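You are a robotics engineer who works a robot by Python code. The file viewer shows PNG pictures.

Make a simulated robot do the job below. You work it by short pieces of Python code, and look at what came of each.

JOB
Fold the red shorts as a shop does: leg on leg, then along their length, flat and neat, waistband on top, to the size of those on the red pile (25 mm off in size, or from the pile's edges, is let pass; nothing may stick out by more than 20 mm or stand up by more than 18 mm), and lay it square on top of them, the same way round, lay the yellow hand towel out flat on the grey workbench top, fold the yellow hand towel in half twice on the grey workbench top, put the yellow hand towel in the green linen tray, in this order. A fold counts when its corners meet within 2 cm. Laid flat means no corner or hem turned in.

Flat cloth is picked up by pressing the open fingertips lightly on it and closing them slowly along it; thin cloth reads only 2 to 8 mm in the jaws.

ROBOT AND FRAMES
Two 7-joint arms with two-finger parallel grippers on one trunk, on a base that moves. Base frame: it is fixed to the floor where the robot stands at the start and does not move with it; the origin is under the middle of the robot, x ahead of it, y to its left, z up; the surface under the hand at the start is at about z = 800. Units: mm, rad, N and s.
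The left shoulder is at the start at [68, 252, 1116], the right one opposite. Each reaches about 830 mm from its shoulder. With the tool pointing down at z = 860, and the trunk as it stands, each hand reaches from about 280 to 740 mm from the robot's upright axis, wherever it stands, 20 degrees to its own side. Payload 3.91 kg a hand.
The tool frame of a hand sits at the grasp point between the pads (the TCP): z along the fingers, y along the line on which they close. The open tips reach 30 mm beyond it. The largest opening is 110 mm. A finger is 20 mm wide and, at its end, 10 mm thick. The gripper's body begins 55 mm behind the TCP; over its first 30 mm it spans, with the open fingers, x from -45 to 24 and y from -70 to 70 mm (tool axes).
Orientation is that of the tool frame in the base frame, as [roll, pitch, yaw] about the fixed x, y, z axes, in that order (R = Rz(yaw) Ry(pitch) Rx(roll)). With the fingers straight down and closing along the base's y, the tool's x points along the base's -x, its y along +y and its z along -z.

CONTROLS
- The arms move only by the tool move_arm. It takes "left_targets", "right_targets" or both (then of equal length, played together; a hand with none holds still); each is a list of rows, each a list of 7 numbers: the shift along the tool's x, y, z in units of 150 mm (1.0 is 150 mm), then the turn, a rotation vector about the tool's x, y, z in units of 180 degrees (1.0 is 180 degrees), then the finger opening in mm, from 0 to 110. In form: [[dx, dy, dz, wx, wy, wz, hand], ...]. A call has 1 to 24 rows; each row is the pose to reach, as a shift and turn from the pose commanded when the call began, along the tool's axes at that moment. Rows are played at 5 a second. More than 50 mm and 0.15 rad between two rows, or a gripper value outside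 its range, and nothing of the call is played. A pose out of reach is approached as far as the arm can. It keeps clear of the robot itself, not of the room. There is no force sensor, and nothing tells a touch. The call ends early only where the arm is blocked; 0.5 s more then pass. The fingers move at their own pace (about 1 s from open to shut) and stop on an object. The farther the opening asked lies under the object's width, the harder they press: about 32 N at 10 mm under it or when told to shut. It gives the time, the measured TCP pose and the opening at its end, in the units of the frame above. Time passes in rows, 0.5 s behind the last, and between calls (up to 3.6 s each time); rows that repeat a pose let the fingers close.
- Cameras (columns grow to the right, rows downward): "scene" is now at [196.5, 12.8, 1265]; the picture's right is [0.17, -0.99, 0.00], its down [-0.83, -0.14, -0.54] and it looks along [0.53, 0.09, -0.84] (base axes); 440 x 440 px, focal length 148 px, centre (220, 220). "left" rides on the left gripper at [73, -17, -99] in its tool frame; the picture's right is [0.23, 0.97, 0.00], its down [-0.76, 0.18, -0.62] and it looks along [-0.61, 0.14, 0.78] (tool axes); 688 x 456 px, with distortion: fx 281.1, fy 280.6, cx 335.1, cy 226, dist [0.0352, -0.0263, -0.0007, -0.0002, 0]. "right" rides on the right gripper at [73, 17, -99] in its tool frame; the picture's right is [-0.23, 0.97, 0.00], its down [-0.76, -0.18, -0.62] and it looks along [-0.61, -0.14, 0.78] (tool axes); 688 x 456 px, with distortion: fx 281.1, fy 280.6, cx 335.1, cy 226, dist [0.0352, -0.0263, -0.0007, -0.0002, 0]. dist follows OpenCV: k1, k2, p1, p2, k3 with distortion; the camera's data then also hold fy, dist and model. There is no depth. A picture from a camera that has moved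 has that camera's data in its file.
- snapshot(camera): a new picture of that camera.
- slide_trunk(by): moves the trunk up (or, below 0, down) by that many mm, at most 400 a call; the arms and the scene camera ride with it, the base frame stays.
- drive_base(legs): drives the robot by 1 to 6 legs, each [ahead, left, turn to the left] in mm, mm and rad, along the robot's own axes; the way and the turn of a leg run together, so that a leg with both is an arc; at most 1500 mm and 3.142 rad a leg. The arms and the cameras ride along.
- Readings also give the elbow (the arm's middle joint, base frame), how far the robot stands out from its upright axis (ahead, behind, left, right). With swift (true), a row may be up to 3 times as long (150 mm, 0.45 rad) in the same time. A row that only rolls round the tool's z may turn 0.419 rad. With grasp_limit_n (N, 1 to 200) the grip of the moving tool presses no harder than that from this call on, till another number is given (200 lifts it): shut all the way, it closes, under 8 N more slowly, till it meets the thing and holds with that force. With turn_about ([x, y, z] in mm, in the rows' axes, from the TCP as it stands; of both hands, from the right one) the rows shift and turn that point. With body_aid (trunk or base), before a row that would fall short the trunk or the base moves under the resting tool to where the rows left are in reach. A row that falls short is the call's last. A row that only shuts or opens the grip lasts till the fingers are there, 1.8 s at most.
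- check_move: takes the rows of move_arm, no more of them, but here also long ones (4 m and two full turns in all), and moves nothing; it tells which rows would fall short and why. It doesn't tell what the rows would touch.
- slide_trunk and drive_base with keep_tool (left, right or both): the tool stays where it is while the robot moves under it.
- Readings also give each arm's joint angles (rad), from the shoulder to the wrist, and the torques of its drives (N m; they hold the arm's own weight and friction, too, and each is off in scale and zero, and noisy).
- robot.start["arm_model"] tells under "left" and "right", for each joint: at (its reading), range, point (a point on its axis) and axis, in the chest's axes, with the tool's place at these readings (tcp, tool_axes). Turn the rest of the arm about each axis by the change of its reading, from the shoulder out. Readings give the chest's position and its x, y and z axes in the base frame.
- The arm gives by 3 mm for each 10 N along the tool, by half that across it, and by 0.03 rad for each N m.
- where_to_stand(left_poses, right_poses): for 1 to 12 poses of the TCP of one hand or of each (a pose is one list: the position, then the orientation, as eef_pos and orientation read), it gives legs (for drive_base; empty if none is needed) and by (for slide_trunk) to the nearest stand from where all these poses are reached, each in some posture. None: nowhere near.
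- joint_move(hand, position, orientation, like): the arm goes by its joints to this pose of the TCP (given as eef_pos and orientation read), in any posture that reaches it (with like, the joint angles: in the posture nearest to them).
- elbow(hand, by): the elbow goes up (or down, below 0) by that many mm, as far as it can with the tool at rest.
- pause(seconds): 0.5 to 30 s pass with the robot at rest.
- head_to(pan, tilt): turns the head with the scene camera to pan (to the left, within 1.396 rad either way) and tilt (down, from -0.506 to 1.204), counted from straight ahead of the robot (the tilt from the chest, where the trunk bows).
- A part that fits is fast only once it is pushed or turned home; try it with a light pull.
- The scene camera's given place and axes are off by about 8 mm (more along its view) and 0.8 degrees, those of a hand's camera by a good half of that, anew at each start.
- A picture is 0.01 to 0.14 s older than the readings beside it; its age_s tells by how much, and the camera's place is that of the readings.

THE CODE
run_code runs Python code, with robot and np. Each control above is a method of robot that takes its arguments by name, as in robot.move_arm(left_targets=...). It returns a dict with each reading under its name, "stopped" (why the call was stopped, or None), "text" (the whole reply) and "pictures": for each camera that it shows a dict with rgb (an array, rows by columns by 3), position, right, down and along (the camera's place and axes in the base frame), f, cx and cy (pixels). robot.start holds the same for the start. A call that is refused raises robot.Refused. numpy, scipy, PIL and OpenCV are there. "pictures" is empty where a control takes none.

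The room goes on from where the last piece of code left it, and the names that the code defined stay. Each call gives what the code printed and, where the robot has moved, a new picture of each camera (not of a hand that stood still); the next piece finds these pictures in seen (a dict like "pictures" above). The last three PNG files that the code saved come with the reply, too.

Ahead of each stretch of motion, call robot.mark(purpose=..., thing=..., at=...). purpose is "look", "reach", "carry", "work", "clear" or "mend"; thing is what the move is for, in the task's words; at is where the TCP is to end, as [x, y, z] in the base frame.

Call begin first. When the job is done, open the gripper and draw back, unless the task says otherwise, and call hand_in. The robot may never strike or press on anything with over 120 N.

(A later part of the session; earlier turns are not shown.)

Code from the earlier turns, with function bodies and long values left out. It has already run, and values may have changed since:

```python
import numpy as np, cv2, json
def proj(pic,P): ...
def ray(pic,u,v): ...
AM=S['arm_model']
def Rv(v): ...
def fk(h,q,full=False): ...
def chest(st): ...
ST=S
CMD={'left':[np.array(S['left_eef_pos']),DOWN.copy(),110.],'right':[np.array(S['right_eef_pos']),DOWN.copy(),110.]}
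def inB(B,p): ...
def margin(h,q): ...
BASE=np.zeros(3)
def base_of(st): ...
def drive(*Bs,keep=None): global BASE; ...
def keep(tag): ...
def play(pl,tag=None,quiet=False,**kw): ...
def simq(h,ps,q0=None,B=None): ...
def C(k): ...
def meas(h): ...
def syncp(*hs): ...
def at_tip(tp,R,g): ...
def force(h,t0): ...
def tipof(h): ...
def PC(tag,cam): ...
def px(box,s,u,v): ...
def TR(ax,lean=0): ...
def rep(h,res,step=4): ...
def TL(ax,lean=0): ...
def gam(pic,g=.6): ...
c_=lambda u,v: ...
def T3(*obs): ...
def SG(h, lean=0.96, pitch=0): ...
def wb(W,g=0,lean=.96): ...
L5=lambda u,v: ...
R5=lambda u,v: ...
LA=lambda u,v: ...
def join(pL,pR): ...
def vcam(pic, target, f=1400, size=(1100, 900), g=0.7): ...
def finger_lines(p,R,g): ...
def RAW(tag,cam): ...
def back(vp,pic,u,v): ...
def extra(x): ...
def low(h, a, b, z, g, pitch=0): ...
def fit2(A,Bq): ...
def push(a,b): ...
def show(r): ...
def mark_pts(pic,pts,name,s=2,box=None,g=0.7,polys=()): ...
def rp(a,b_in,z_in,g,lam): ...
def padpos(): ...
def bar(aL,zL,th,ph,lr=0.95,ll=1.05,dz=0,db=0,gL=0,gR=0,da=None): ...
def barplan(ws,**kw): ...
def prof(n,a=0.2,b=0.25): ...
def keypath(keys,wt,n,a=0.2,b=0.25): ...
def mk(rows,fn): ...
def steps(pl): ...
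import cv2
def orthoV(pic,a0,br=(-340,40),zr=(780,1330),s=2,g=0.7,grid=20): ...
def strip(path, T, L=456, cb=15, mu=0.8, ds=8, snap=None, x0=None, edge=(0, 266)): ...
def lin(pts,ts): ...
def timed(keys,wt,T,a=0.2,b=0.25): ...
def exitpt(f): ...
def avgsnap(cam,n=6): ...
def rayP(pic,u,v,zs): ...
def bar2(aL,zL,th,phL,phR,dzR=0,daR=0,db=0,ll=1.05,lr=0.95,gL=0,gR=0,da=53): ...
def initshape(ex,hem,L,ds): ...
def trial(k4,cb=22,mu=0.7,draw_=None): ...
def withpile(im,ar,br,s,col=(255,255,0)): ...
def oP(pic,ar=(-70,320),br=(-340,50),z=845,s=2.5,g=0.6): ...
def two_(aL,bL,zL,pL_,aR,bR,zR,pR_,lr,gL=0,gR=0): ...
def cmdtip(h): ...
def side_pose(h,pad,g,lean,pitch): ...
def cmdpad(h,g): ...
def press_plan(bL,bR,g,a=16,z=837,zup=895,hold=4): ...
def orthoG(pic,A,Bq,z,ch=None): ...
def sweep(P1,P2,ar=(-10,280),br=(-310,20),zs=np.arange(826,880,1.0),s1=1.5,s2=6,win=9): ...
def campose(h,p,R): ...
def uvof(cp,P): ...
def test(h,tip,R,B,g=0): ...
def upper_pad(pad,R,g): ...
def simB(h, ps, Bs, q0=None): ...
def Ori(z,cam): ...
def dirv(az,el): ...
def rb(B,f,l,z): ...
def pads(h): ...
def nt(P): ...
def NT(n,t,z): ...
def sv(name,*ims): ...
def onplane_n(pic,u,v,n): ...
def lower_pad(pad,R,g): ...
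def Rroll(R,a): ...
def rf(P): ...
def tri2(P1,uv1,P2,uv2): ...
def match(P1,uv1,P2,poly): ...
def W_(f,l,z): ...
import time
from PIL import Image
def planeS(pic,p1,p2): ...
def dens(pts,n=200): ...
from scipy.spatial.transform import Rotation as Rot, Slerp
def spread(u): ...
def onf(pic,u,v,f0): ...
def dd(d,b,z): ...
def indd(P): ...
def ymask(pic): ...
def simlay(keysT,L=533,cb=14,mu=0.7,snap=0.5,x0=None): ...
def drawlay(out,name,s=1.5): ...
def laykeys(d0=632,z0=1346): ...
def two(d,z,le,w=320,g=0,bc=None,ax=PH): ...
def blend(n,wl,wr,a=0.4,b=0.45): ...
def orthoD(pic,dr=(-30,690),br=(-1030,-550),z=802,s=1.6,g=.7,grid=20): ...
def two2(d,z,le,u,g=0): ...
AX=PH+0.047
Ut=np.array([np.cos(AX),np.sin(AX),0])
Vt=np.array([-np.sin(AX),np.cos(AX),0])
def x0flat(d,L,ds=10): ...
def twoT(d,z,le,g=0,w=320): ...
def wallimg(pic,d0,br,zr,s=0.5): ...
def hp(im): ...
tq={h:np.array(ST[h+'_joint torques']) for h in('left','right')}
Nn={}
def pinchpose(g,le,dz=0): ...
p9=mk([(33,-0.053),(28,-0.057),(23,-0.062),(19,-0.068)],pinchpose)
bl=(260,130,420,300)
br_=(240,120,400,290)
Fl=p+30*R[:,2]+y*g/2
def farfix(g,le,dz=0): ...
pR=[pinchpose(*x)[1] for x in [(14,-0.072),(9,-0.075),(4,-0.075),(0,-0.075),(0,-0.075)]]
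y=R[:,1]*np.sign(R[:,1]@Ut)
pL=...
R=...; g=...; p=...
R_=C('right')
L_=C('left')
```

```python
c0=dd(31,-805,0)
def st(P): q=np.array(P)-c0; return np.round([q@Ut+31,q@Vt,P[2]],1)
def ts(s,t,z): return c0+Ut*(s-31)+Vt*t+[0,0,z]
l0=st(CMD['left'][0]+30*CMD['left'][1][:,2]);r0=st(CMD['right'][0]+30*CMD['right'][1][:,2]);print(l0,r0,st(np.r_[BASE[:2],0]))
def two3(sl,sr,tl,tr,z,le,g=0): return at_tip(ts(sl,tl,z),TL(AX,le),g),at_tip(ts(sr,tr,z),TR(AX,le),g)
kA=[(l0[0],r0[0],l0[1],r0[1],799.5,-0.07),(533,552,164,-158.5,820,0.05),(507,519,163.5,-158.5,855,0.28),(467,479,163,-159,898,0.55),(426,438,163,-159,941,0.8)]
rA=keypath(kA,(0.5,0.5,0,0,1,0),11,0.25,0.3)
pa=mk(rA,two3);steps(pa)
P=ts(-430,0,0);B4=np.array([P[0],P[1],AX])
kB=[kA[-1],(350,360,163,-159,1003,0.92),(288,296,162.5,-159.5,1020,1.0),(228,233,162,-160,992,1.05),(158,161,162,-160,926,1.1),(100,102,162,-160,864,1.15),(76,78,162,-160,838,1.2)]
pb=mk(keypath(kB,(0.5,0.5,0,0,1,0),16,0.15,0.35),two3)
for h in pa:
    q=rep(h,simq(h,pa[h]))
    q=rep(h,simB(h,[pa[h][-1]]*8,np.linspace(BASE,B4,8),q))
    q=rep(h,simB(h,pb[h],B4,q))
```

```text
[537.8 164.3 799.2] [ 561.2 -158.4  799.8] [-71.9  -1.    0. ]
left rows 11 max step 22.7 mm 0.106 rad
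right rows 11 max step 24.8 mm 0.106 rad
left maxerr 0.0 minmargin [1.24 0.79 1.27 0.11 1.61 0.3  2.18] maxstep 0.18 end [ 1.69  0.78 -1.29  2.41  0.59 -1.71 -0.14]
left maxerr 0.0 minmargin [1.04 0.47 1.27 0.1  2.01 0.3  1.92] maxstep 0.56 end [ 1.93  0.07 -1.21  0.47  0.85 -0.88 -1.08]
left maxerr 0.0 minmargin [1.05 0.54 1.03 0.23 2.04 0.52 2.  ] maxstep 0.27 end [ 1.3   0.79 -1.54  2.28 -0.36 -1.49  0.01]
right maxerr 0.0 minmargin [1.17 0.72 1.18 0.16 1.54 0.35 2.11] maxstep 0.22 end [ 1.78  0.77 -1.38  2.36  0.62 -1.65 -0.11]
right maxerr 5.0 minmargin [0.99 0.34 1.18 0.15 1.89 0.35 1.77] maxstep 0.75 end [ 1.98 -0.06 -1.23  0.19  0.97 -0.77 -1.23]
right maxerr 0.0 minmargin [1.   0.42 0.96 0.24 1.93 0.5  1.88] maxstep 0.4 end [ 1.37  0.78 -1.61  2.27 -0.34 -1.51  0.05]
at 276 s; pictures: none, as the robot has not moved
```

```python
kA=[(l0[0],r0[0],l0[1],r0[1],799.5,-0.07),(533,552,164,-158.5,820,0.05),(506,518,163.5,-158.5,856,0.28),(461,472,163,-159,904,0.55),(412,421,163,-159,955,0.8)]
rA=keypath(kA,(0.5,0.5,0,0,1,0),11,0.25,0.3)
pa=mk(rA,two3);steps(pa)
P=ts(-410,0,0);B4=np.array([P[0],P[1],AX])
kB=[kA[-1],(350,359,163,-159,1003,0.9),(288,296,162.5,-159.5,1020,1.0),(228,233,162,-160,992,1.05),(158,161,162,-160,926,1.1),(100,102,162,-160,864,1.13),(60,60,162,-160,820,1.15)]
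pb=mk(keypath(kB,(0.5,0.5,0,0,1,0),16,0.15,0.35),two3)
ok=True
for h in pa:
    q=rep(h,simq(h,pa[h])); ok&=q[3]<2.49
    q=rep(h,simB(h,[pa[h][-1]]*8,np.linspace(BASE,B4,8),q)); ok&=q[3]>0.74
    q=rep(h,simB(h,pb[h],B4,q))
if ok:
    robot.mark(purpose='work',thing='yellow hand towel',at=[float(x) for x in pa['left'][-1][0]])
    r=play(pa)
    print(st(tipof('left')),st(tipof('right')))
```

```text
left rows 11 max step 25.0 mm 0.114 rad
right rows 11 max step 27.2 mm 0.114 rad
left maxerr 0.0 minmargin [1.24 0.8  1.28 0.06 1.61 0.24 2.18] maxstep 0.2 end [ 1.72  0.78 -1.27  2.46  0.64 -1.76 -0.12]
left maxerr 0.0 minmargin [1.07 0.67 1.29 0.05 2.08 0.24 2.13] maxstep 0.35 end [ 1.9   0.26 -1.24  0.9   0.79 -1.04 -0.87]
left maxerr 0.0 minmargin [1.07 0.7  0.95 0.17 2.09 0.45 2.17] maxstep 0.22 end [ 1.28  0.79 -1.61  2.34 -0.39 -1.56  0.04]
right maxerr 0.0 minmargin [1.16 0.72 1.2  0.1  1.54 0.3  2.11] maxstep 0.24 end [ 1.81  0.77 -1.37  2.42  0.66 -1.71 -0.08]
right maxerr 0.0 minmargin [1.03 0.63 1.2  0.09 2.01 0.29 2.12] maxstep 0.38 end [ 1.94  0.22 -1.32  0.81  0.85 -0.99 -0.88]
right maxerr 0.0 minmargin [1.02 0.66 0.87 0.17 2.03 0.42 2.16] maxstep 0.23 end [ 1.36  0.78 -1.7   2.34 -0.37 -1.59  0.09]
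t 278.3 stopped None
left pos [ 669.7 -117.2  976.8] err [-0.9 -3.1  0.9] gap 2.6 q [1.77, 0.77, -1.31, 2.45, 0.66, -1.77, -0.09]
right pos [ 725.  -432.2  974.4] err [ 0.7 -0.5 -1.5] gap 2.3 q [1.83, 0.78, -1.39, 2.41, 0.67, -1.7, -0.06]
[410.7 160.3 955.9] [ 421.6 -159.5  953.4]
at 279 s; pictures: scene, right, left
```

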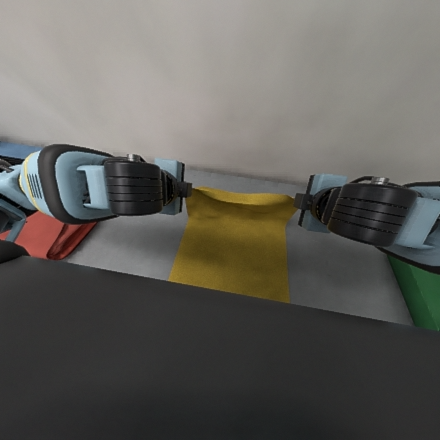

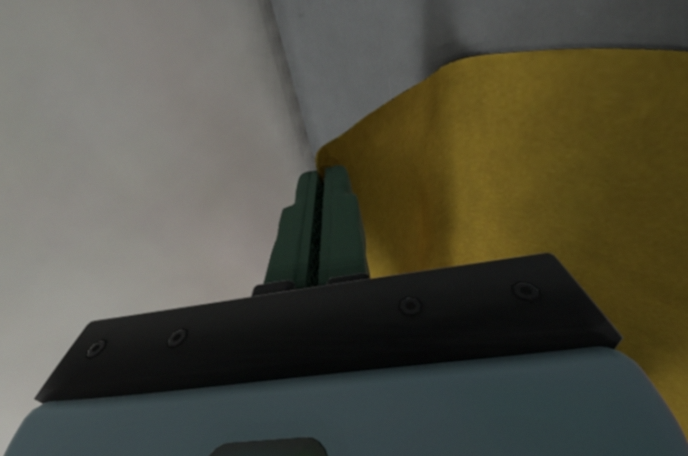

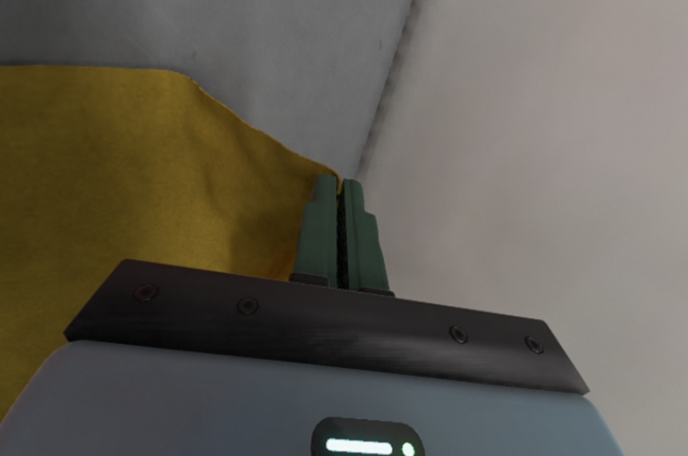

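```python
for c in ['right','left','scene']:
    seen[c]=avgsnap(c,5)
keep('f1mid')
R_=C('right');L_=C('left');S_=C('scene')
bl=(290,140,390,240);br_=(270,130,370,230)
def toolpts(h,zs,x=10):
    p,R,g=meas(h);return [p+R@[x,0,30-z] for z in zs]
sv('a.png',mark_pts(L_,toolpts('left',[0,10,20,30]),None,s=8,box=bl,g=0.5),mark_pts(R_,toolpts('right',[0,10,20,30]),None,s=8,box=br_,g=0.5))
mark_pts(S_,[],'b.png',s=9,box=(160,160,330,250),g=0.7)
```

```text
at 279 s; pictures: a.png, b.png
```

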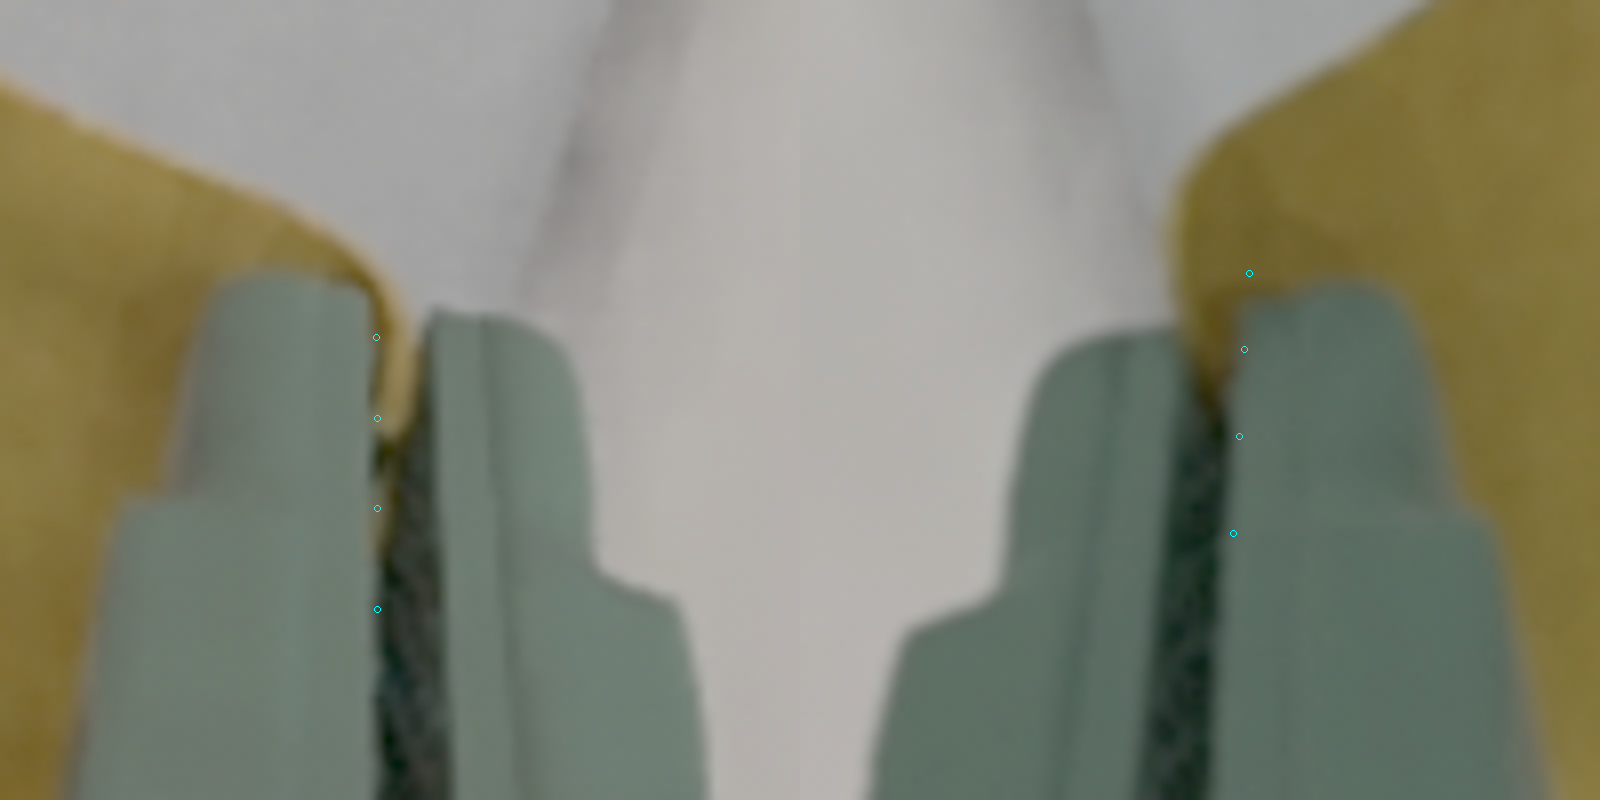

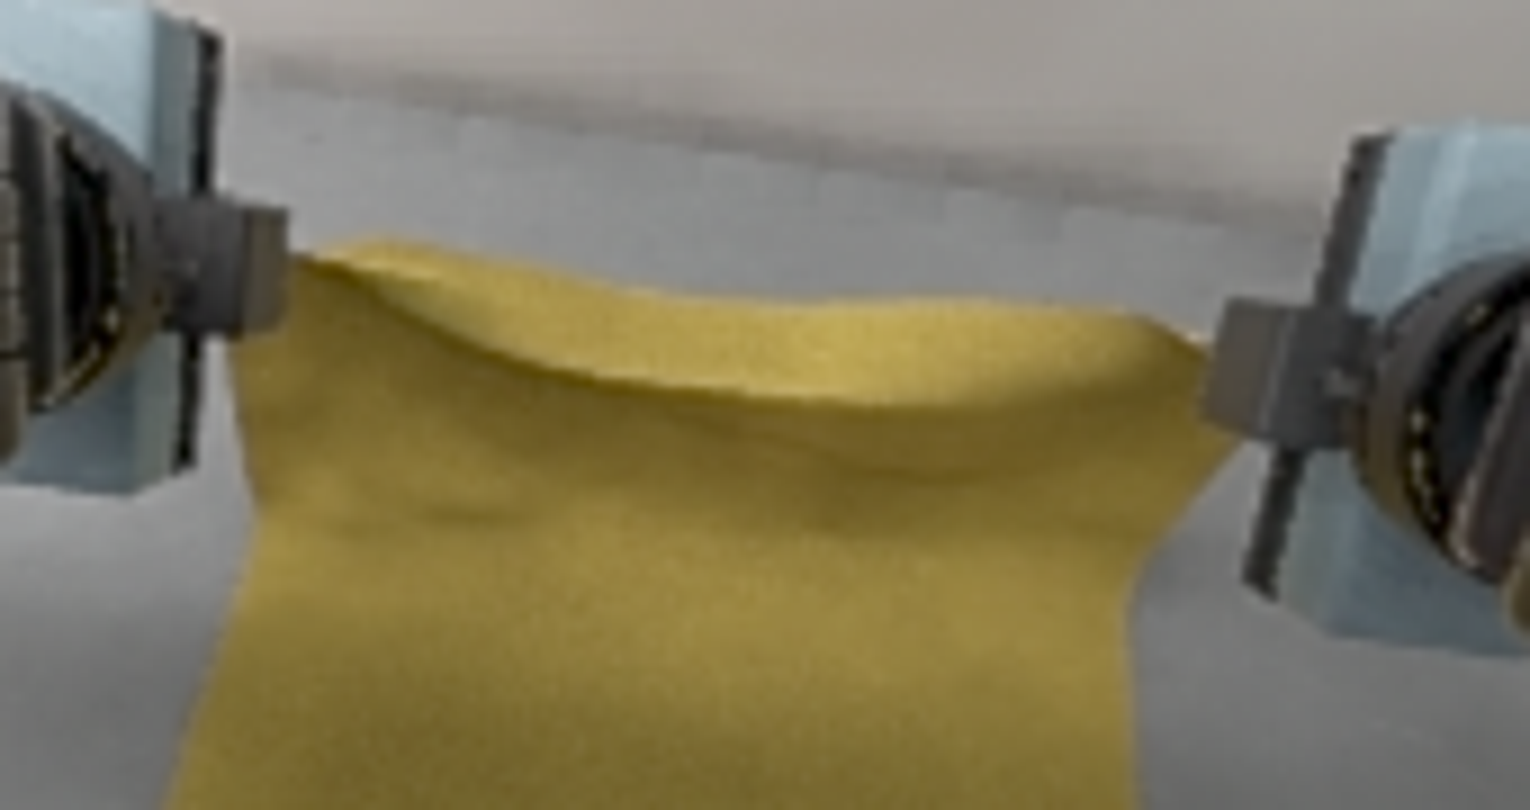

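```python
robot.mark(purpose='work',thing='yellow hand towel',at=[float(x) for x in CMD['left'][0]])
r=drive(B4,keep='both')
for h in('left','right'):
    p,R,g=meas(h);print(h,st(tipof(h)),Rot.from_matrix(R@CMD[h][1].T).as_rotvec().round(3))
print(st(np.r_[BASE[:2],0]),BASE[2])
```

```text
t 285.8 stopped None
left pos [ 680.2 -116.9  978.5] err [ 9.6 -2.8  2.6] gap 2.6 q [1.91, 0.26, -1.27, 0.91, 0.79, -1.04, -0.84]
right pos [ 734.8 -430.9  975.3] err [10.5  0.8 -0.6] gap 2.3 q [1.94, 0.23, -1.34, 0.81, 0.87, -0.98, -0.88]
left [421.2 159.2 957.7] [ 0.01 -0.    0.01]
right [ 431.5 -159.6  954.4] [0. 0. 0.]
[-400.    -0.2    0. ] 0.13874338317105345
at 286 s; pictures: scene, right, left
```

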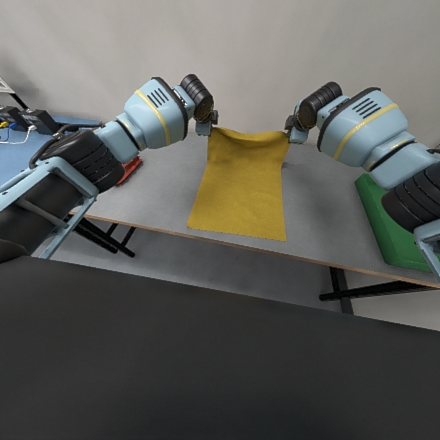

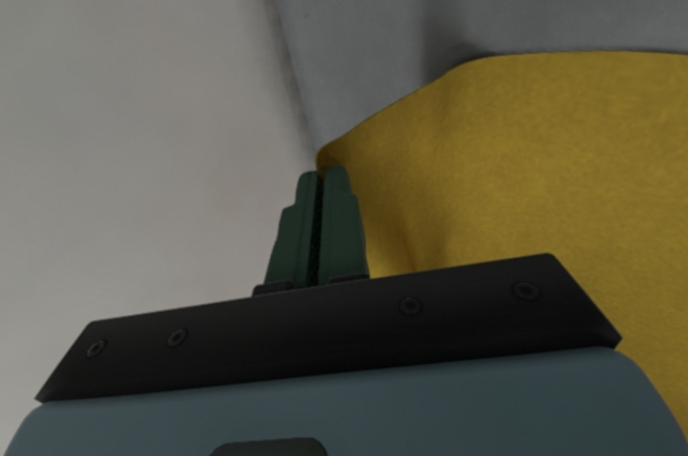

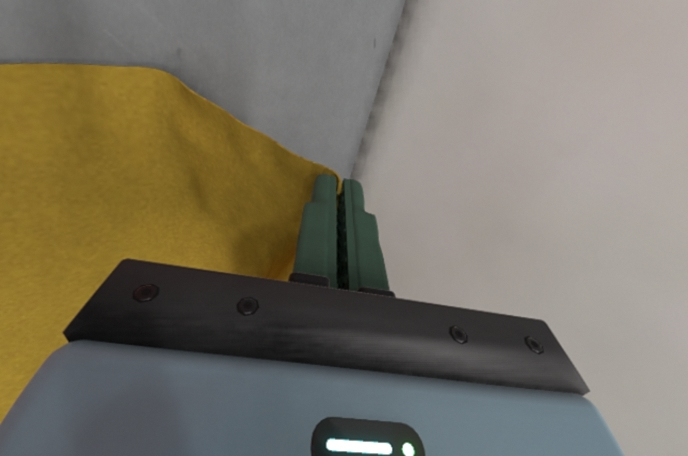

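```python
syncp()
for c in ['right','left','scene']:
    seen[c]=avgsnap(c,5)
keep('f1mid2')
R_=C('right');L_=C('left');S_=C('scene')
def orthoT(pic,sr=(-20,340),tr=(-220,220),z=802,s=2,g=.7,grid=20):
    Ss=np.arange(sr[1],sr[0],-1/s);Ts=np.arange(tr[1],tr[0],-1/s);A,Bm=np.meshgrid(Ss,Ts,indexing='ij')
    P=c0+(A[...,None]-31)*Ut+Bm[...,None]*Vt+[0,0,z];uv=proj(pic,P).astype(np.float32)
    im=cv2.remap(np.ascontiguousarray(gam(pic,g)['rgb']),uv[...,0],uv[...,1],cv2.INTER_CUBIC);ov=im.copy()
    for a in range(int(np.ceil(sr[0]/grid)*grid),sr[1],grid):
        r=int(round((sr[1]-a)*s));cv2.line(ov,(0,r),(9999,r),(255,255,255))
        for x in(im,ov): cv2.putText(x,str(a),(2,r+4),0,.4,(0,255,255))
    for k,b in enumerate(range(int(np.ceil(tr[0]/grid)*grid),tr[1],grid)):
        c=int(round((tr[1]-b)*s));cv2.line(ov,(c,0),(c,9999),(255,255,255))
        if grid*s>38 or k%2==0:
            for x in(im,ov): cv2.putText(x,str(b),(c-12,12),0,.38,(0,255,255))
    return cv2.addWeighted(ov,.15,im,.85,0)
Image.fromarray(np.vstack([orthoT(S_,(-10,140),s=3.2),orthoT(PC('flat','scene'),(-10,140),s=3.2)])).save('a.png')
```

```text
at 286 s; pictures: a.png
```

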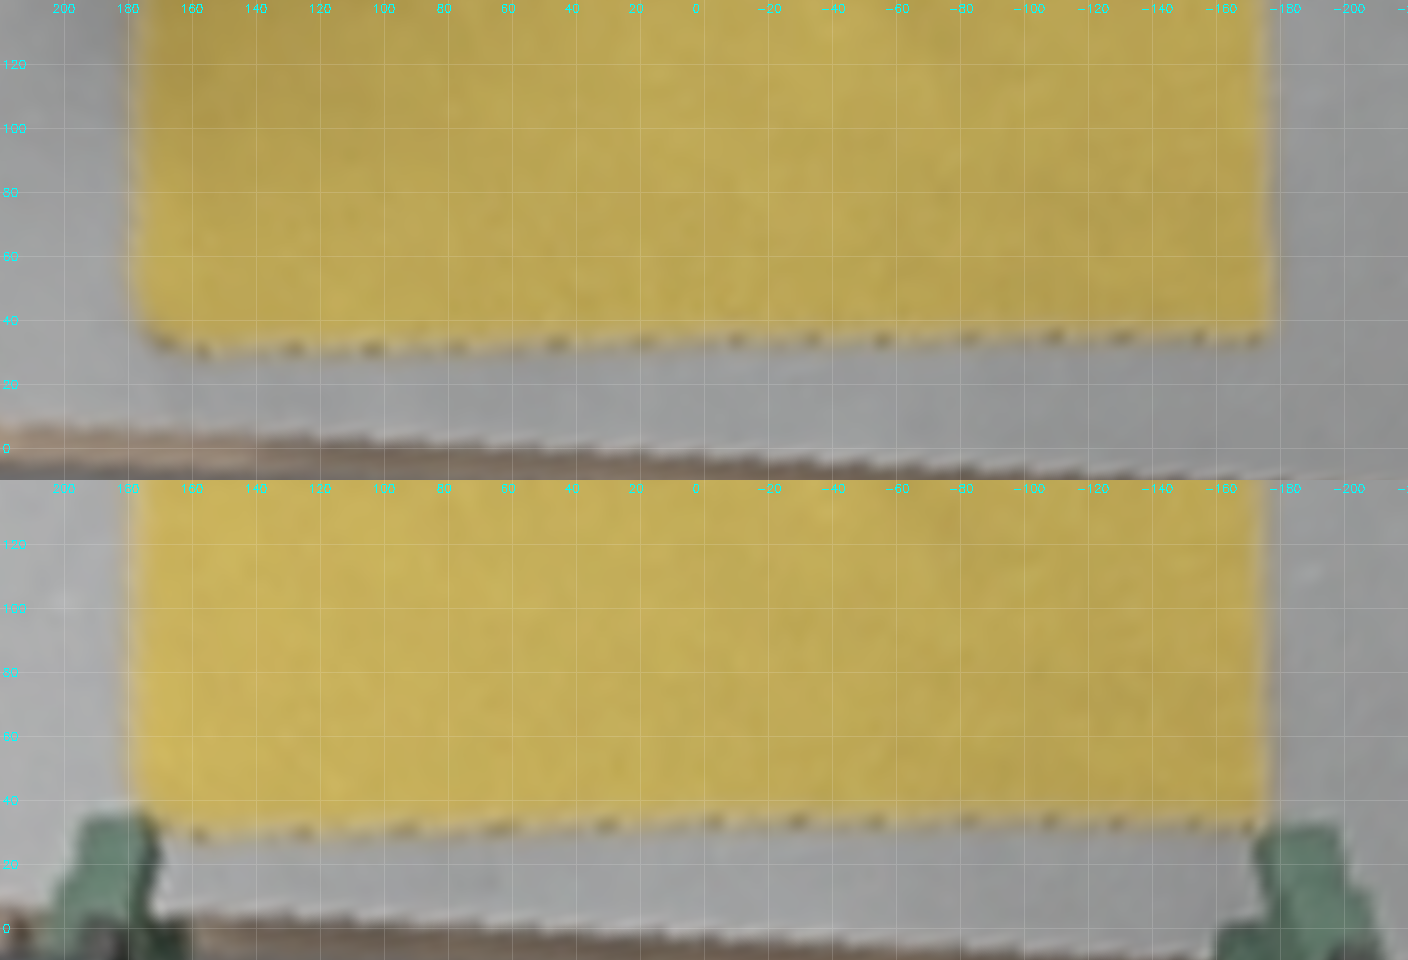

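```python
l0=st(CMD['left'][0]+30*CMD['left'][1][:,2]);r0=st(CMD['right'][0]+30*CMD['right'][1][:,2])
kB=[(l0[0],r0[0],l0[1],r0[1],956,0.8),(352,360,163,-160,1008,0.9),(288,294,163.5,-160.5,1024,1.0),(226,231,163.5,-161,994,1.05),(156,161,163.5,-161,927,1.1),(98,103,163.5,-161,865,1.13),(60,66,163.5,-161,823,1.15)]
pb=mk(keypath(kB,(0.5,0.5,0,0,1,0),19,0.15,0.35),two3);steps(pb)
for h in pb: rep(h,simq(h,pb[h]))
robot.mark(purpose='work',thing='yellow hand towel',at=[float(x) for x in pb['left'][-1][0]])
r=play(pb)
print(st(tipof('left')),st(tipof('right')))
for c in ['right','left','scene']:
    seen[c]=avgsnap(c,4)
keep('f1end')
R_=C('right');L_=C('left');S_=C('scene')
bl=(250,80,430,260);br_=(230,70,410,250)
sv('a.png',mark_pts(L_,[],None,s=4.5,box=bl,g=0.7),mark_pts(R_,[],None,s=4.5,box=br_,g=0.7))
Image.fromarray(orthoT(S_,(-10,360),z=804,s=2.6)).save('b.png')
```

```text
left rows 19 max step 34.1 mm 0.053 rad
right rows 19 max step 35.1 mm 0.053 rad
left maxerr 0.0 minmargin [1.06 0.69 0.91 0.13 2.07 0.42 2.17] maxstep 0.19 end [ 1.3   0.8  -1.66  2.37 -0.39 -1.59  0.06]
right maxerr 0.0 minmargin [1.01 0.65 0.83 0.15 2.   0.4  2.15] maxstep 0.2 end [ 1.39  0.78 -1.73  2.35 -0.36 -1.61  0.11]
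t 290.6 stopped None
left pos [ 317.2 -161.8  832.7] err [ 1.1  1.6 -2.6] gap 2.6 q [1.32, 0.79, -1.68, 2.36, -0.39, -1.61, 0.06]
right pos [ 366.2 -484.8  835.1] err [-1.  -0.9 -0.2] gap 2.3 q [1.4, 0.79, -1.74, 2.36, -0.36, -1.6, 0.12]
[ 61.3 165.3 820.5] [  64.8 -161.6  822.8]
at 291 s; pictures: scene, right, left, a.png, b.png
```

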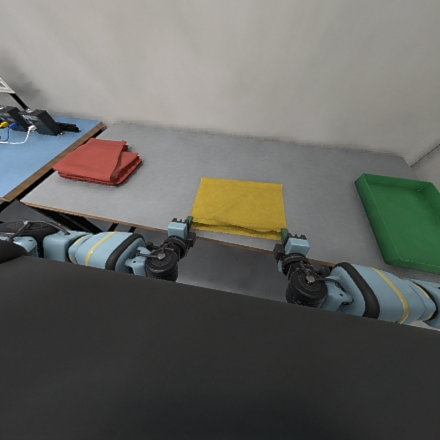

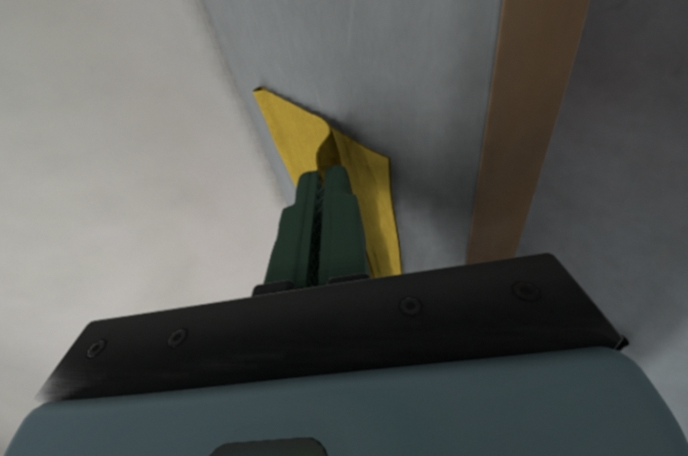

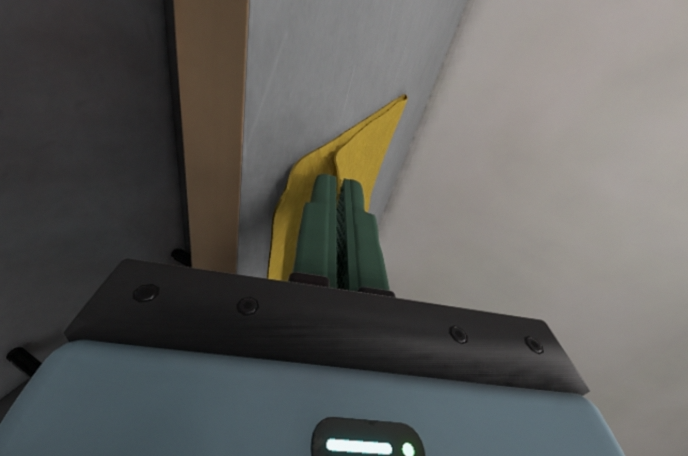

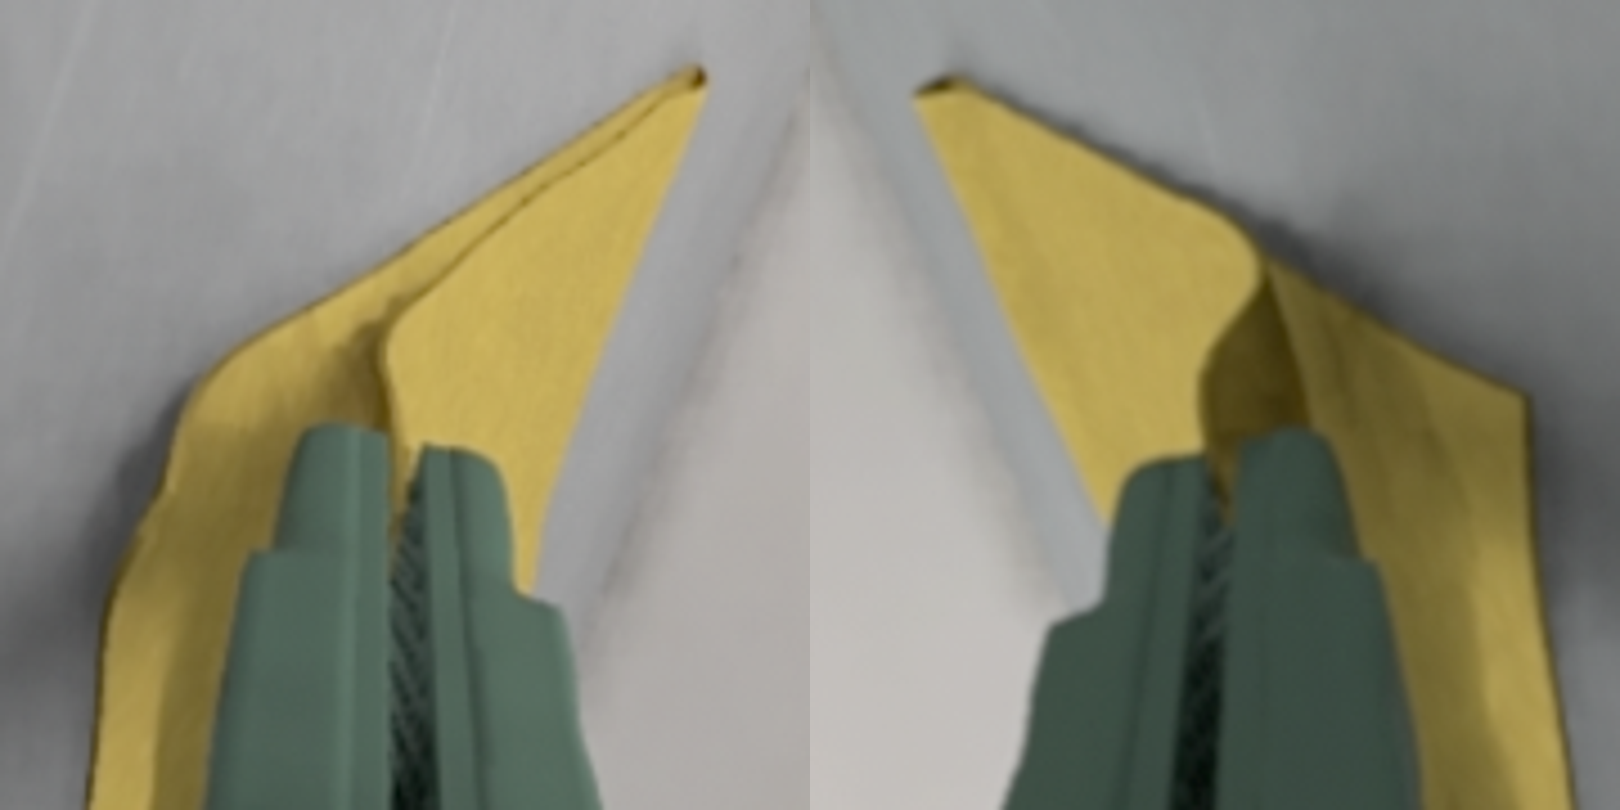

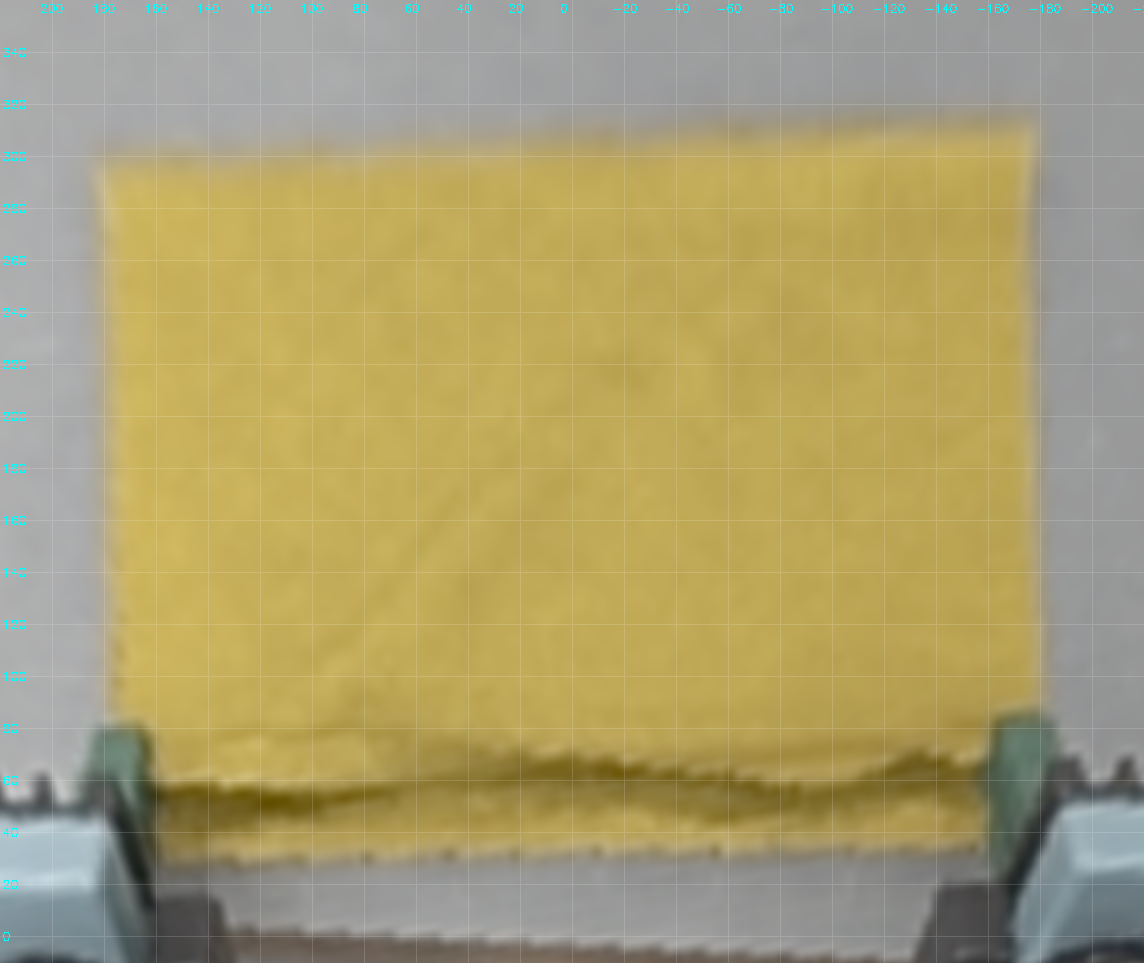

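```python
def stz(pic,uv,z):
    d=ray(pic,*uv);return st(pic['position']+d*(z-pic['position'][2])/d[2])
def stt(pic,uv,t):
    d=ray(pic,*uv);return st(pic['position']+d*((ts(0,t,0)-pic['position'])@Vt)/(d@Vt))
print('L fold',[stt(L_,px(bl,4.5,*uv),t) for uv in[(706,78),(698,66)] for t in (176,179)])
print('R fold',[stt(R_,px(br_,4.5,u-810,v),t) for u,v in[(915,95),(955,76)] for t in (-174,-177)])
print('L low edge',[stz(L_,px(bl,4.5,*uv),801.5) for uv in[(600,120),(450,215),(330,295),(240,345),(108,600),(90,800)]])
print('L up edge',[stz(L_,px(bl,4.5,*uv),804) for uv in[(650,110),(550,180),(450,262),(410,300)]])
print('R low',[stz(R_,px(br_,4.5,u-810,v),801.5) for u,v in[(1050,120),(1350,310),(1530,397),(1545,620),(1575,800)]])
print('R up',[stz(R_,px(br_,4.5,u-810,v),804) for u,v in[(1050,122),(1150,178),(1230,222)]])
print('A',[stz(L_,px(bl,4.5,165,490),z) for z in(802,806,809)])
print('D',[stt(L_,px(bl,4.5,398,520),t) for t in(174,177)],'C',[stt(R_,px(br_,4.5,1228-810,518),t) for t in(-172,-175)])
mark_pts(S_,[],'b.png',s=11,box=(180,170,300,245),g=0.8)
```

```text
L fold [array([324. , 176. , 801.7]), array([306.5, 179. , 804.3]), array([337.4, 176. , 796.4]), array([319.3, 179. , 799.2])]
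R fold [array([ 305.5, -174. ,  813.4]), array([ 286.9, -177. ,  815.6]), array([ 312.2, -174. ,  801. ]), array([ 293.3, -177. ,  803.9])]
L low edge [array([204.6, 183.3, 801.5]), array([119.6, 182.7, 801.5]), array([ 77.7, 181.7, 801.5]), array([ 53.9, 182.5, 801.5]), array([ 31.1, 159.9, 801.5]), array([ 31.8, 128.7, 801.5])]
L up edge [array([242. , 180.4, 804. ]), array([166.2, 179.6, 804. ]), array([117.3, 176.8, 804. ]), array([102.3, 174.9, 804. ])]
R low [array([ 210.1, -177.5,  801.5]), array([  75.9, -174.6,  801.5]), array([  36.3, -176.7,  801.5]), array([  38.9, -148.8,  801.5]), array([  37.4, -122.3,  801.5])]
R up [array([ 198.5, -179.6,  804. ]), array([ 138.8, -179.7,  804. ]), array([ 105., -180.,  804.])]
A [array([ 39.9, 170.1, 802. ]), array([ 32.3, 175.3, 806. ]), array([ 26.7, 179.1, 809. ])]
D [array([ 46.6, 174. , 826.4]), array([ 41.7, 177. , 827.8])] C [array([  46.7, -172. ,  830.4]), array([  41.4, -175. ,  831.7])]
at 291 s; pictures: b.png
```

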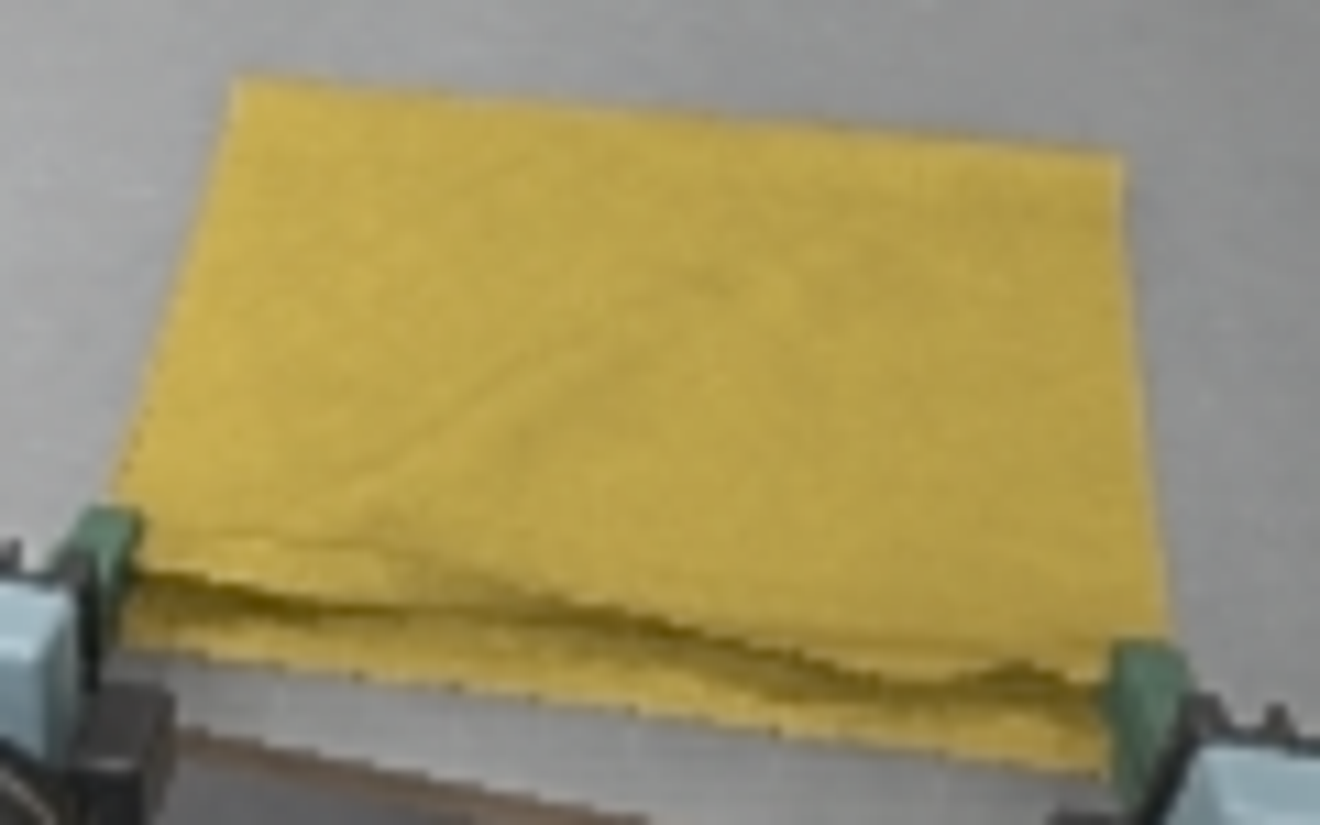

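```python
rows=[(57,63,164.5,-160,822,1.15,0),(51,59,165.5,-159,820,1.15,0),(48,57,166,-158.5,819,1.15,0),(47,56,166,-158.5,822,1.15,7),(45,54,166,-158.5,825,1.14,13),(38,46,166,-158.5,826,1.10,14),(28,35,166,-158.5,827,1.03,14),(19,24,167,-160,830,0.95,15),(13,17,170,-163,840,0.87,18),(11,14,172,-165,852,0.8,22)]
pc_=mk(rows,two3);steps(pc_)
for h in pc_: rep(h,simq(h,pc_[h]))
```

```text
left rows 10 max step 13.7 mm 0.080 rad
right rows 10 max step 13.8 mm 0.080 rad
left maxerr 27.6 minmargin [1.45 0.15 0.87 0.02 2.41 0.33 1.42] maxstep 0.76 end [ 0.3  -0.25 -0.32  2.49 -0.45 -1.57 -1.58]
right maxerr 22.2 minmargin [1.4  0.02 0.81 0.02 2.37 0.31 1.3 ] maxstep 0.72 end [ 0.25 -0.38 -0.29  2.49 -0.49 -1.5  -1.7 ]
at 291 s; pictures: none, as the robot has not moved
```

```python
print(st(ST['left_elbow']),st(ST['right_elbow']))
A2=AX-np.pi/2
def two4(t,z,le,g=0,sl=288,sr=47): return at_tip(ts(sl,t,z),TL(A2,le),g),at_tip(ts(sr,t,z),TR(A2,le),g)
k2=[(-170,800,-0.06),(-140,820,0.1),(-70,890,0.5),(0,935,0.8),(80,890,0.95),(160,825,1.0),(200,830,1.0)]
pk=mk(keypath(k2,(1,1,0),14,0.01,0.01),two4);pk={h:[mk([k2[0]],two4)[h][0]]+pk[h] for h in pk}
ch=chest(ST)
for hd in (-40,-50,-60,-70):
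    S={-40:170,-50:195,-60:215,-70:240}[hd]
    for tb in (250,300,350,400,450):
        P=ts(-S+0.047*tb,tb,0);B=np.array([P[0],P[1],AX+np.radians(hd)]);o=[]
        for h in('left','right'):
            res=simB(h,[pk[h][0]]*3+pk[h],B,[1.8,0.4,-1.3,1.3,1.1,-1.5,-0.7])[2:]
            qs=np.array([q for q,e in res]);o.append('err %.0f q4 %.2f-%.2f q6 %.2f mm %.2f'%(max(e for q,e in res),qs[:,3].min(),qs[:,3].max(),np.abs(qs[:,5]).max(),np.min([margin(h,q) for q in qs])))
        print(hd,tb,o)
```

```text
[-142.7  469.5  951.3] [-132.5 -467.   964.3]
-40 250 ['err 0 q4 0.51-2.40 q6 1.56 mm 0.11', 'err 119 q4 1.93-2.30 q6 1.99 mm 0.02']
-40 300 ['err 28 q4 0.28-2.38 q6 1.39 mm 0.02', 'err 88 q4 1.95-2.31 q6 1.99 mm 0.02']
-40 350 ['err 62 q4 0.28-2.33 q6 1.30 mm 0.02', 'err 57 q4 1.82-2.32 q6 1.99 mm 0.02']
-40 400 ['err 98 q4 0.29-2.26 q6 1.21 mm 0.02', 'err 27 q4 1.67-2.33 q6 1.99 mm 0.02']
-40 450 ['err 134 q4 0.30-2.17 q6 1.10 mm 0.02', 'err 0 q4 1.50-2.32 q6 1.99 mm 0.02']
-50 250 ['err 0 q4 0.93-2.45 q6 1.60 mm 0.07', 'err 142 q4 1.78-2.06 q6 1.99 mm 0.02']
-50 300 ['err 260 q4 0.05-2.39 q6 1.86 mm 0.02', 'err 111 q4 1.67-2.07 q6 1.99 mm 0.02']
-50 350 ['err 246 q4 0.05-2.37 q6 1.76 mm 0.02', 'err 80 q4 1.54-2.08 q6 1.99 mm 0.02']
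-50 400 ['err 233 q4 0.05-2.32 q6 1.66 mm 0.02', 'err 50 q4 1.37-2.09 q6 1.99 mm 0.02']
-50 450 ['err 103 q4 0.19-2.24 q6 1.21 mm 0.09', 'err 21 q4 1.16-2.08 q6 1.99 mm 0.02']
-60 250 ['err 0 q4 1.19-2.48 q6 1.61 mm 0.03', 'err 140 q4 1.50-1.95 q6 1.99 mm 0.02']
-60 300 ['err 0 q4 0.86-2.43 q6 1.59 mm 0.08', 'err 131 q4 1.37-1.91 q6 1.99 mm 0.02']
-60 350 ['err 256 q4 0.05-2.38 q6 1.84 mm 0.02', 'err 102 q4 1.20-1.90 q6 1.99 mm 0.02']
-60 400 ['err 242 q4 0.05-2.36 q6 1.74 mm 0.02', 'err 73 q4 0.98-1.87 q6 1.99 mm 0.02']
-60 450 ['err 229 q4 0.05-2.30 q6 1.64 mm 0.02', 'err 44 q4 0.65-1.85 q6 1.99 mm 0.02']
-70 250 ['err 0 q4 1.38-2.46 q6 1.58 mm 0.05', 'err 120 q4 1.12-1.93 q6 1.99 mm 0.02']
-70 300 ['err 0 q4 1.12-2.43 q6 1.59 mm 0.09', 'err 103 q4 0.94-1.88 q6 1.99 mm 0.02']
-70 350 ['err 0 q4 0.75-2.38 q6 1.57 mm 0.13', 'err 87 q4 0.66-1.81 q6 1.99 mm 0.02']
-70 400 ['err 245 q4 0.05-2.34 q6 1.82 mm 0.02', 'err 74 q4 0.21-1.73 q6 1.99 mm 0.02']
-70 450 ['err 232 q4 0.05-2.31 q6 1.72 mm 0.02', 'err 65 q4 0.19-1.73 q6 1.99 mm 0.02']
at 291 s; pictures: none, as the robot has not moved
```

```python
print(np.array(AM['right']['range']).round(2).tolist())
q=np.array(ST['right_joint angles']);P_,R__,pts,axs=fk('right',q,True);c_,C_=chest(ST)
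print([inB(base_of(ST),C_@p+c_).round(0).tolist() for p in pts])
def best(h,w,B,seeds=([1.8,0.4,-1.3,1.3,1.1,-1.5,-0.7],[1.6,0.7,-1.5,2.0,0.2,-1.5,0.0])):
    o=[]
    for s in seeds:
        q,e=simB(h,[w],B,s)[0]
        m=min(q[3]-0.72,2.5-q[3],2.0-abs(q[5]),np.min(np.delete(margin(h,q),[3,5])))-e/30
        o.append((m,q))
    return max(o,key=lambda x:x[0])
def Rtilt(Tf,ax,le,beta):
    # beta tips the hand about its closing axis, wrist toward the robot's side (-s)
    R=Tf(ax,0); y=R[:,1]; 
    R1=Rv(y*beta)@R
    if R1[:,2]@Ut*beta<0: R1=Rv(-y*beta)@R
    return Tf(ax,le)@R.T@R1
t0=time.time()
for hd,S in((-25,130),(-35,160),(-45,185),(-60,215)):
  for tb in (200,260,320,380,440):
    P=ts(-S+0.047*tb,tb,0);B=np.array([P[0],P[1],AX+np.radians(hd)])
    ls=best('left',at_tip(ts(288,-168,800),TL(A2,-0.05),0),B)[0]
    rs=best('right',at_tip(ts(47,-168,800),TR(A2,-0.05),0),B)[0]
    o=[best('right',at_tip(ts(47,160,822),Rtilt(TR,A2,le,be),0),B)[0] for le,be in((0.3,0),(0.6,0),(0.6,0.4),(0.9,0.4))]
    le_=best('left',at_tip(ts(288,160,822),TL(A2,0.7),0),B)[0]
    print(hd,tb,'Lstart %.2f Rstart %.2f Lend %.2f'%(ls,rs,le_),'Rend',np.round(o,2))
print(time.time()-t0)
```

```text
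[[-1.15, 2.97], [-0.4, 2.57], [-2.57, 2.57], [0.03, 2.51], [-2.86, 2.86], [-2.01, 2.01], [-3.0, 3.0]]
[[69.0, -182.0, 1123.0], [69.0, -252.0, 1123.0], [125.0, -323.0, 1080.0], [268.0, -467.0, 962.0], [281.0, -370.0, 932.0], [264.0, -162.0, 913.0], [315.0, -162.0, 890.0]]
-25 200 Lstart -0.35 Rstart 0.02 Lend 0.11 Rend [ 0.01 -0.88 -1.81  0.01]
-25 260 Lstart -1.75 Rstart 0.12 Lend 0.19 Rend [ 0.01  0.01 -0.85  0.01]
-25 320 Lstart -3.21 Rstart 0.26 Lend 0.30 Rend [0.01 0.01 0.01 0.01]
-25 380 Lstart -4.72 Rstart 0.43 Lend 0.45 Rend [-0.4   0.01 -0.67  0.01]
-25 440 Lstart -6.26 Rstart 0.62 Lend 0.63 Rend [-0.92 -0.17 -1.58 -0.29]
-35 200 Lstart 0.16 Rstart 0.25 Lend 0.07 Rend [ 0.01 -1.57 -1.9   0.01]
-35 260 Lstart -0.77 Rstart 0.35 Lend 0.13 Rend [ 0.01 -0.3  -0.83  0.01]
-35 320 Lstart -2.12 Rstart 0.48 Lend 0.23 Rend [0.01 0.01 0.01 0.01]
-35 380 Lstart -3.53 Rstart 0.49 Lend 0.36 Rend [0.01 0.01 0.01 0.01]
-35 440 Lstart -4.98 Rstart 0.49 Lend 0.52 Rend [ 0.01  0.01 -0.43  0.01]
-45 200 Lstart 0.39 Rstart 0.27 Lend 0.04 Rend [-0.77 -2.37  0.01  0.01]
-45 260 Lstart -0.04 Rstart 0.32 Lend 0.08 Rend [ 0.01 -1.09 -0.96  0.01]
-45 320 Lstart -1.37 Rstart 0.36 Lend 0.16 Rend [0.01 0.01 0.01 0.01]
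-45 380 Lstart -2.73 Rstart 0.38 Lend 0.27 Rend [0.01 0.01 0.01 0.01]
-45 440 Lstart -4.10 Rstart 0.40 Lend 0.41 Rend [0.01 0.01 0.01 0.01]
-60 200 Lstart 0.41 Rstart 0.27 Lend 0.06 Rend [-2.18 -3.53 -0.31 -0.28]
-60 260 Lstart 0.44 Rstart 0.30 Lend 0.05 Rend [-1.   -2.39  0.01  0.05]
-60 320 Lstart -0.01 Rstart 0.34 Lend 0.08 Rend [ 0.01 -1.19  0.01  0.01]
-60 380 Lstart -1.32 Rstart 0.37 Lend 0.15 Rend [ 0.01 -0.    0.02  0.01]
-60 440 Lstart -2.67 Rstart 0.05 Lend 0.26 Rend [0.01 0.01 0.12 0.01]
54.464560747146606
at 291 s; pictures: none, as the robot has not moved
```

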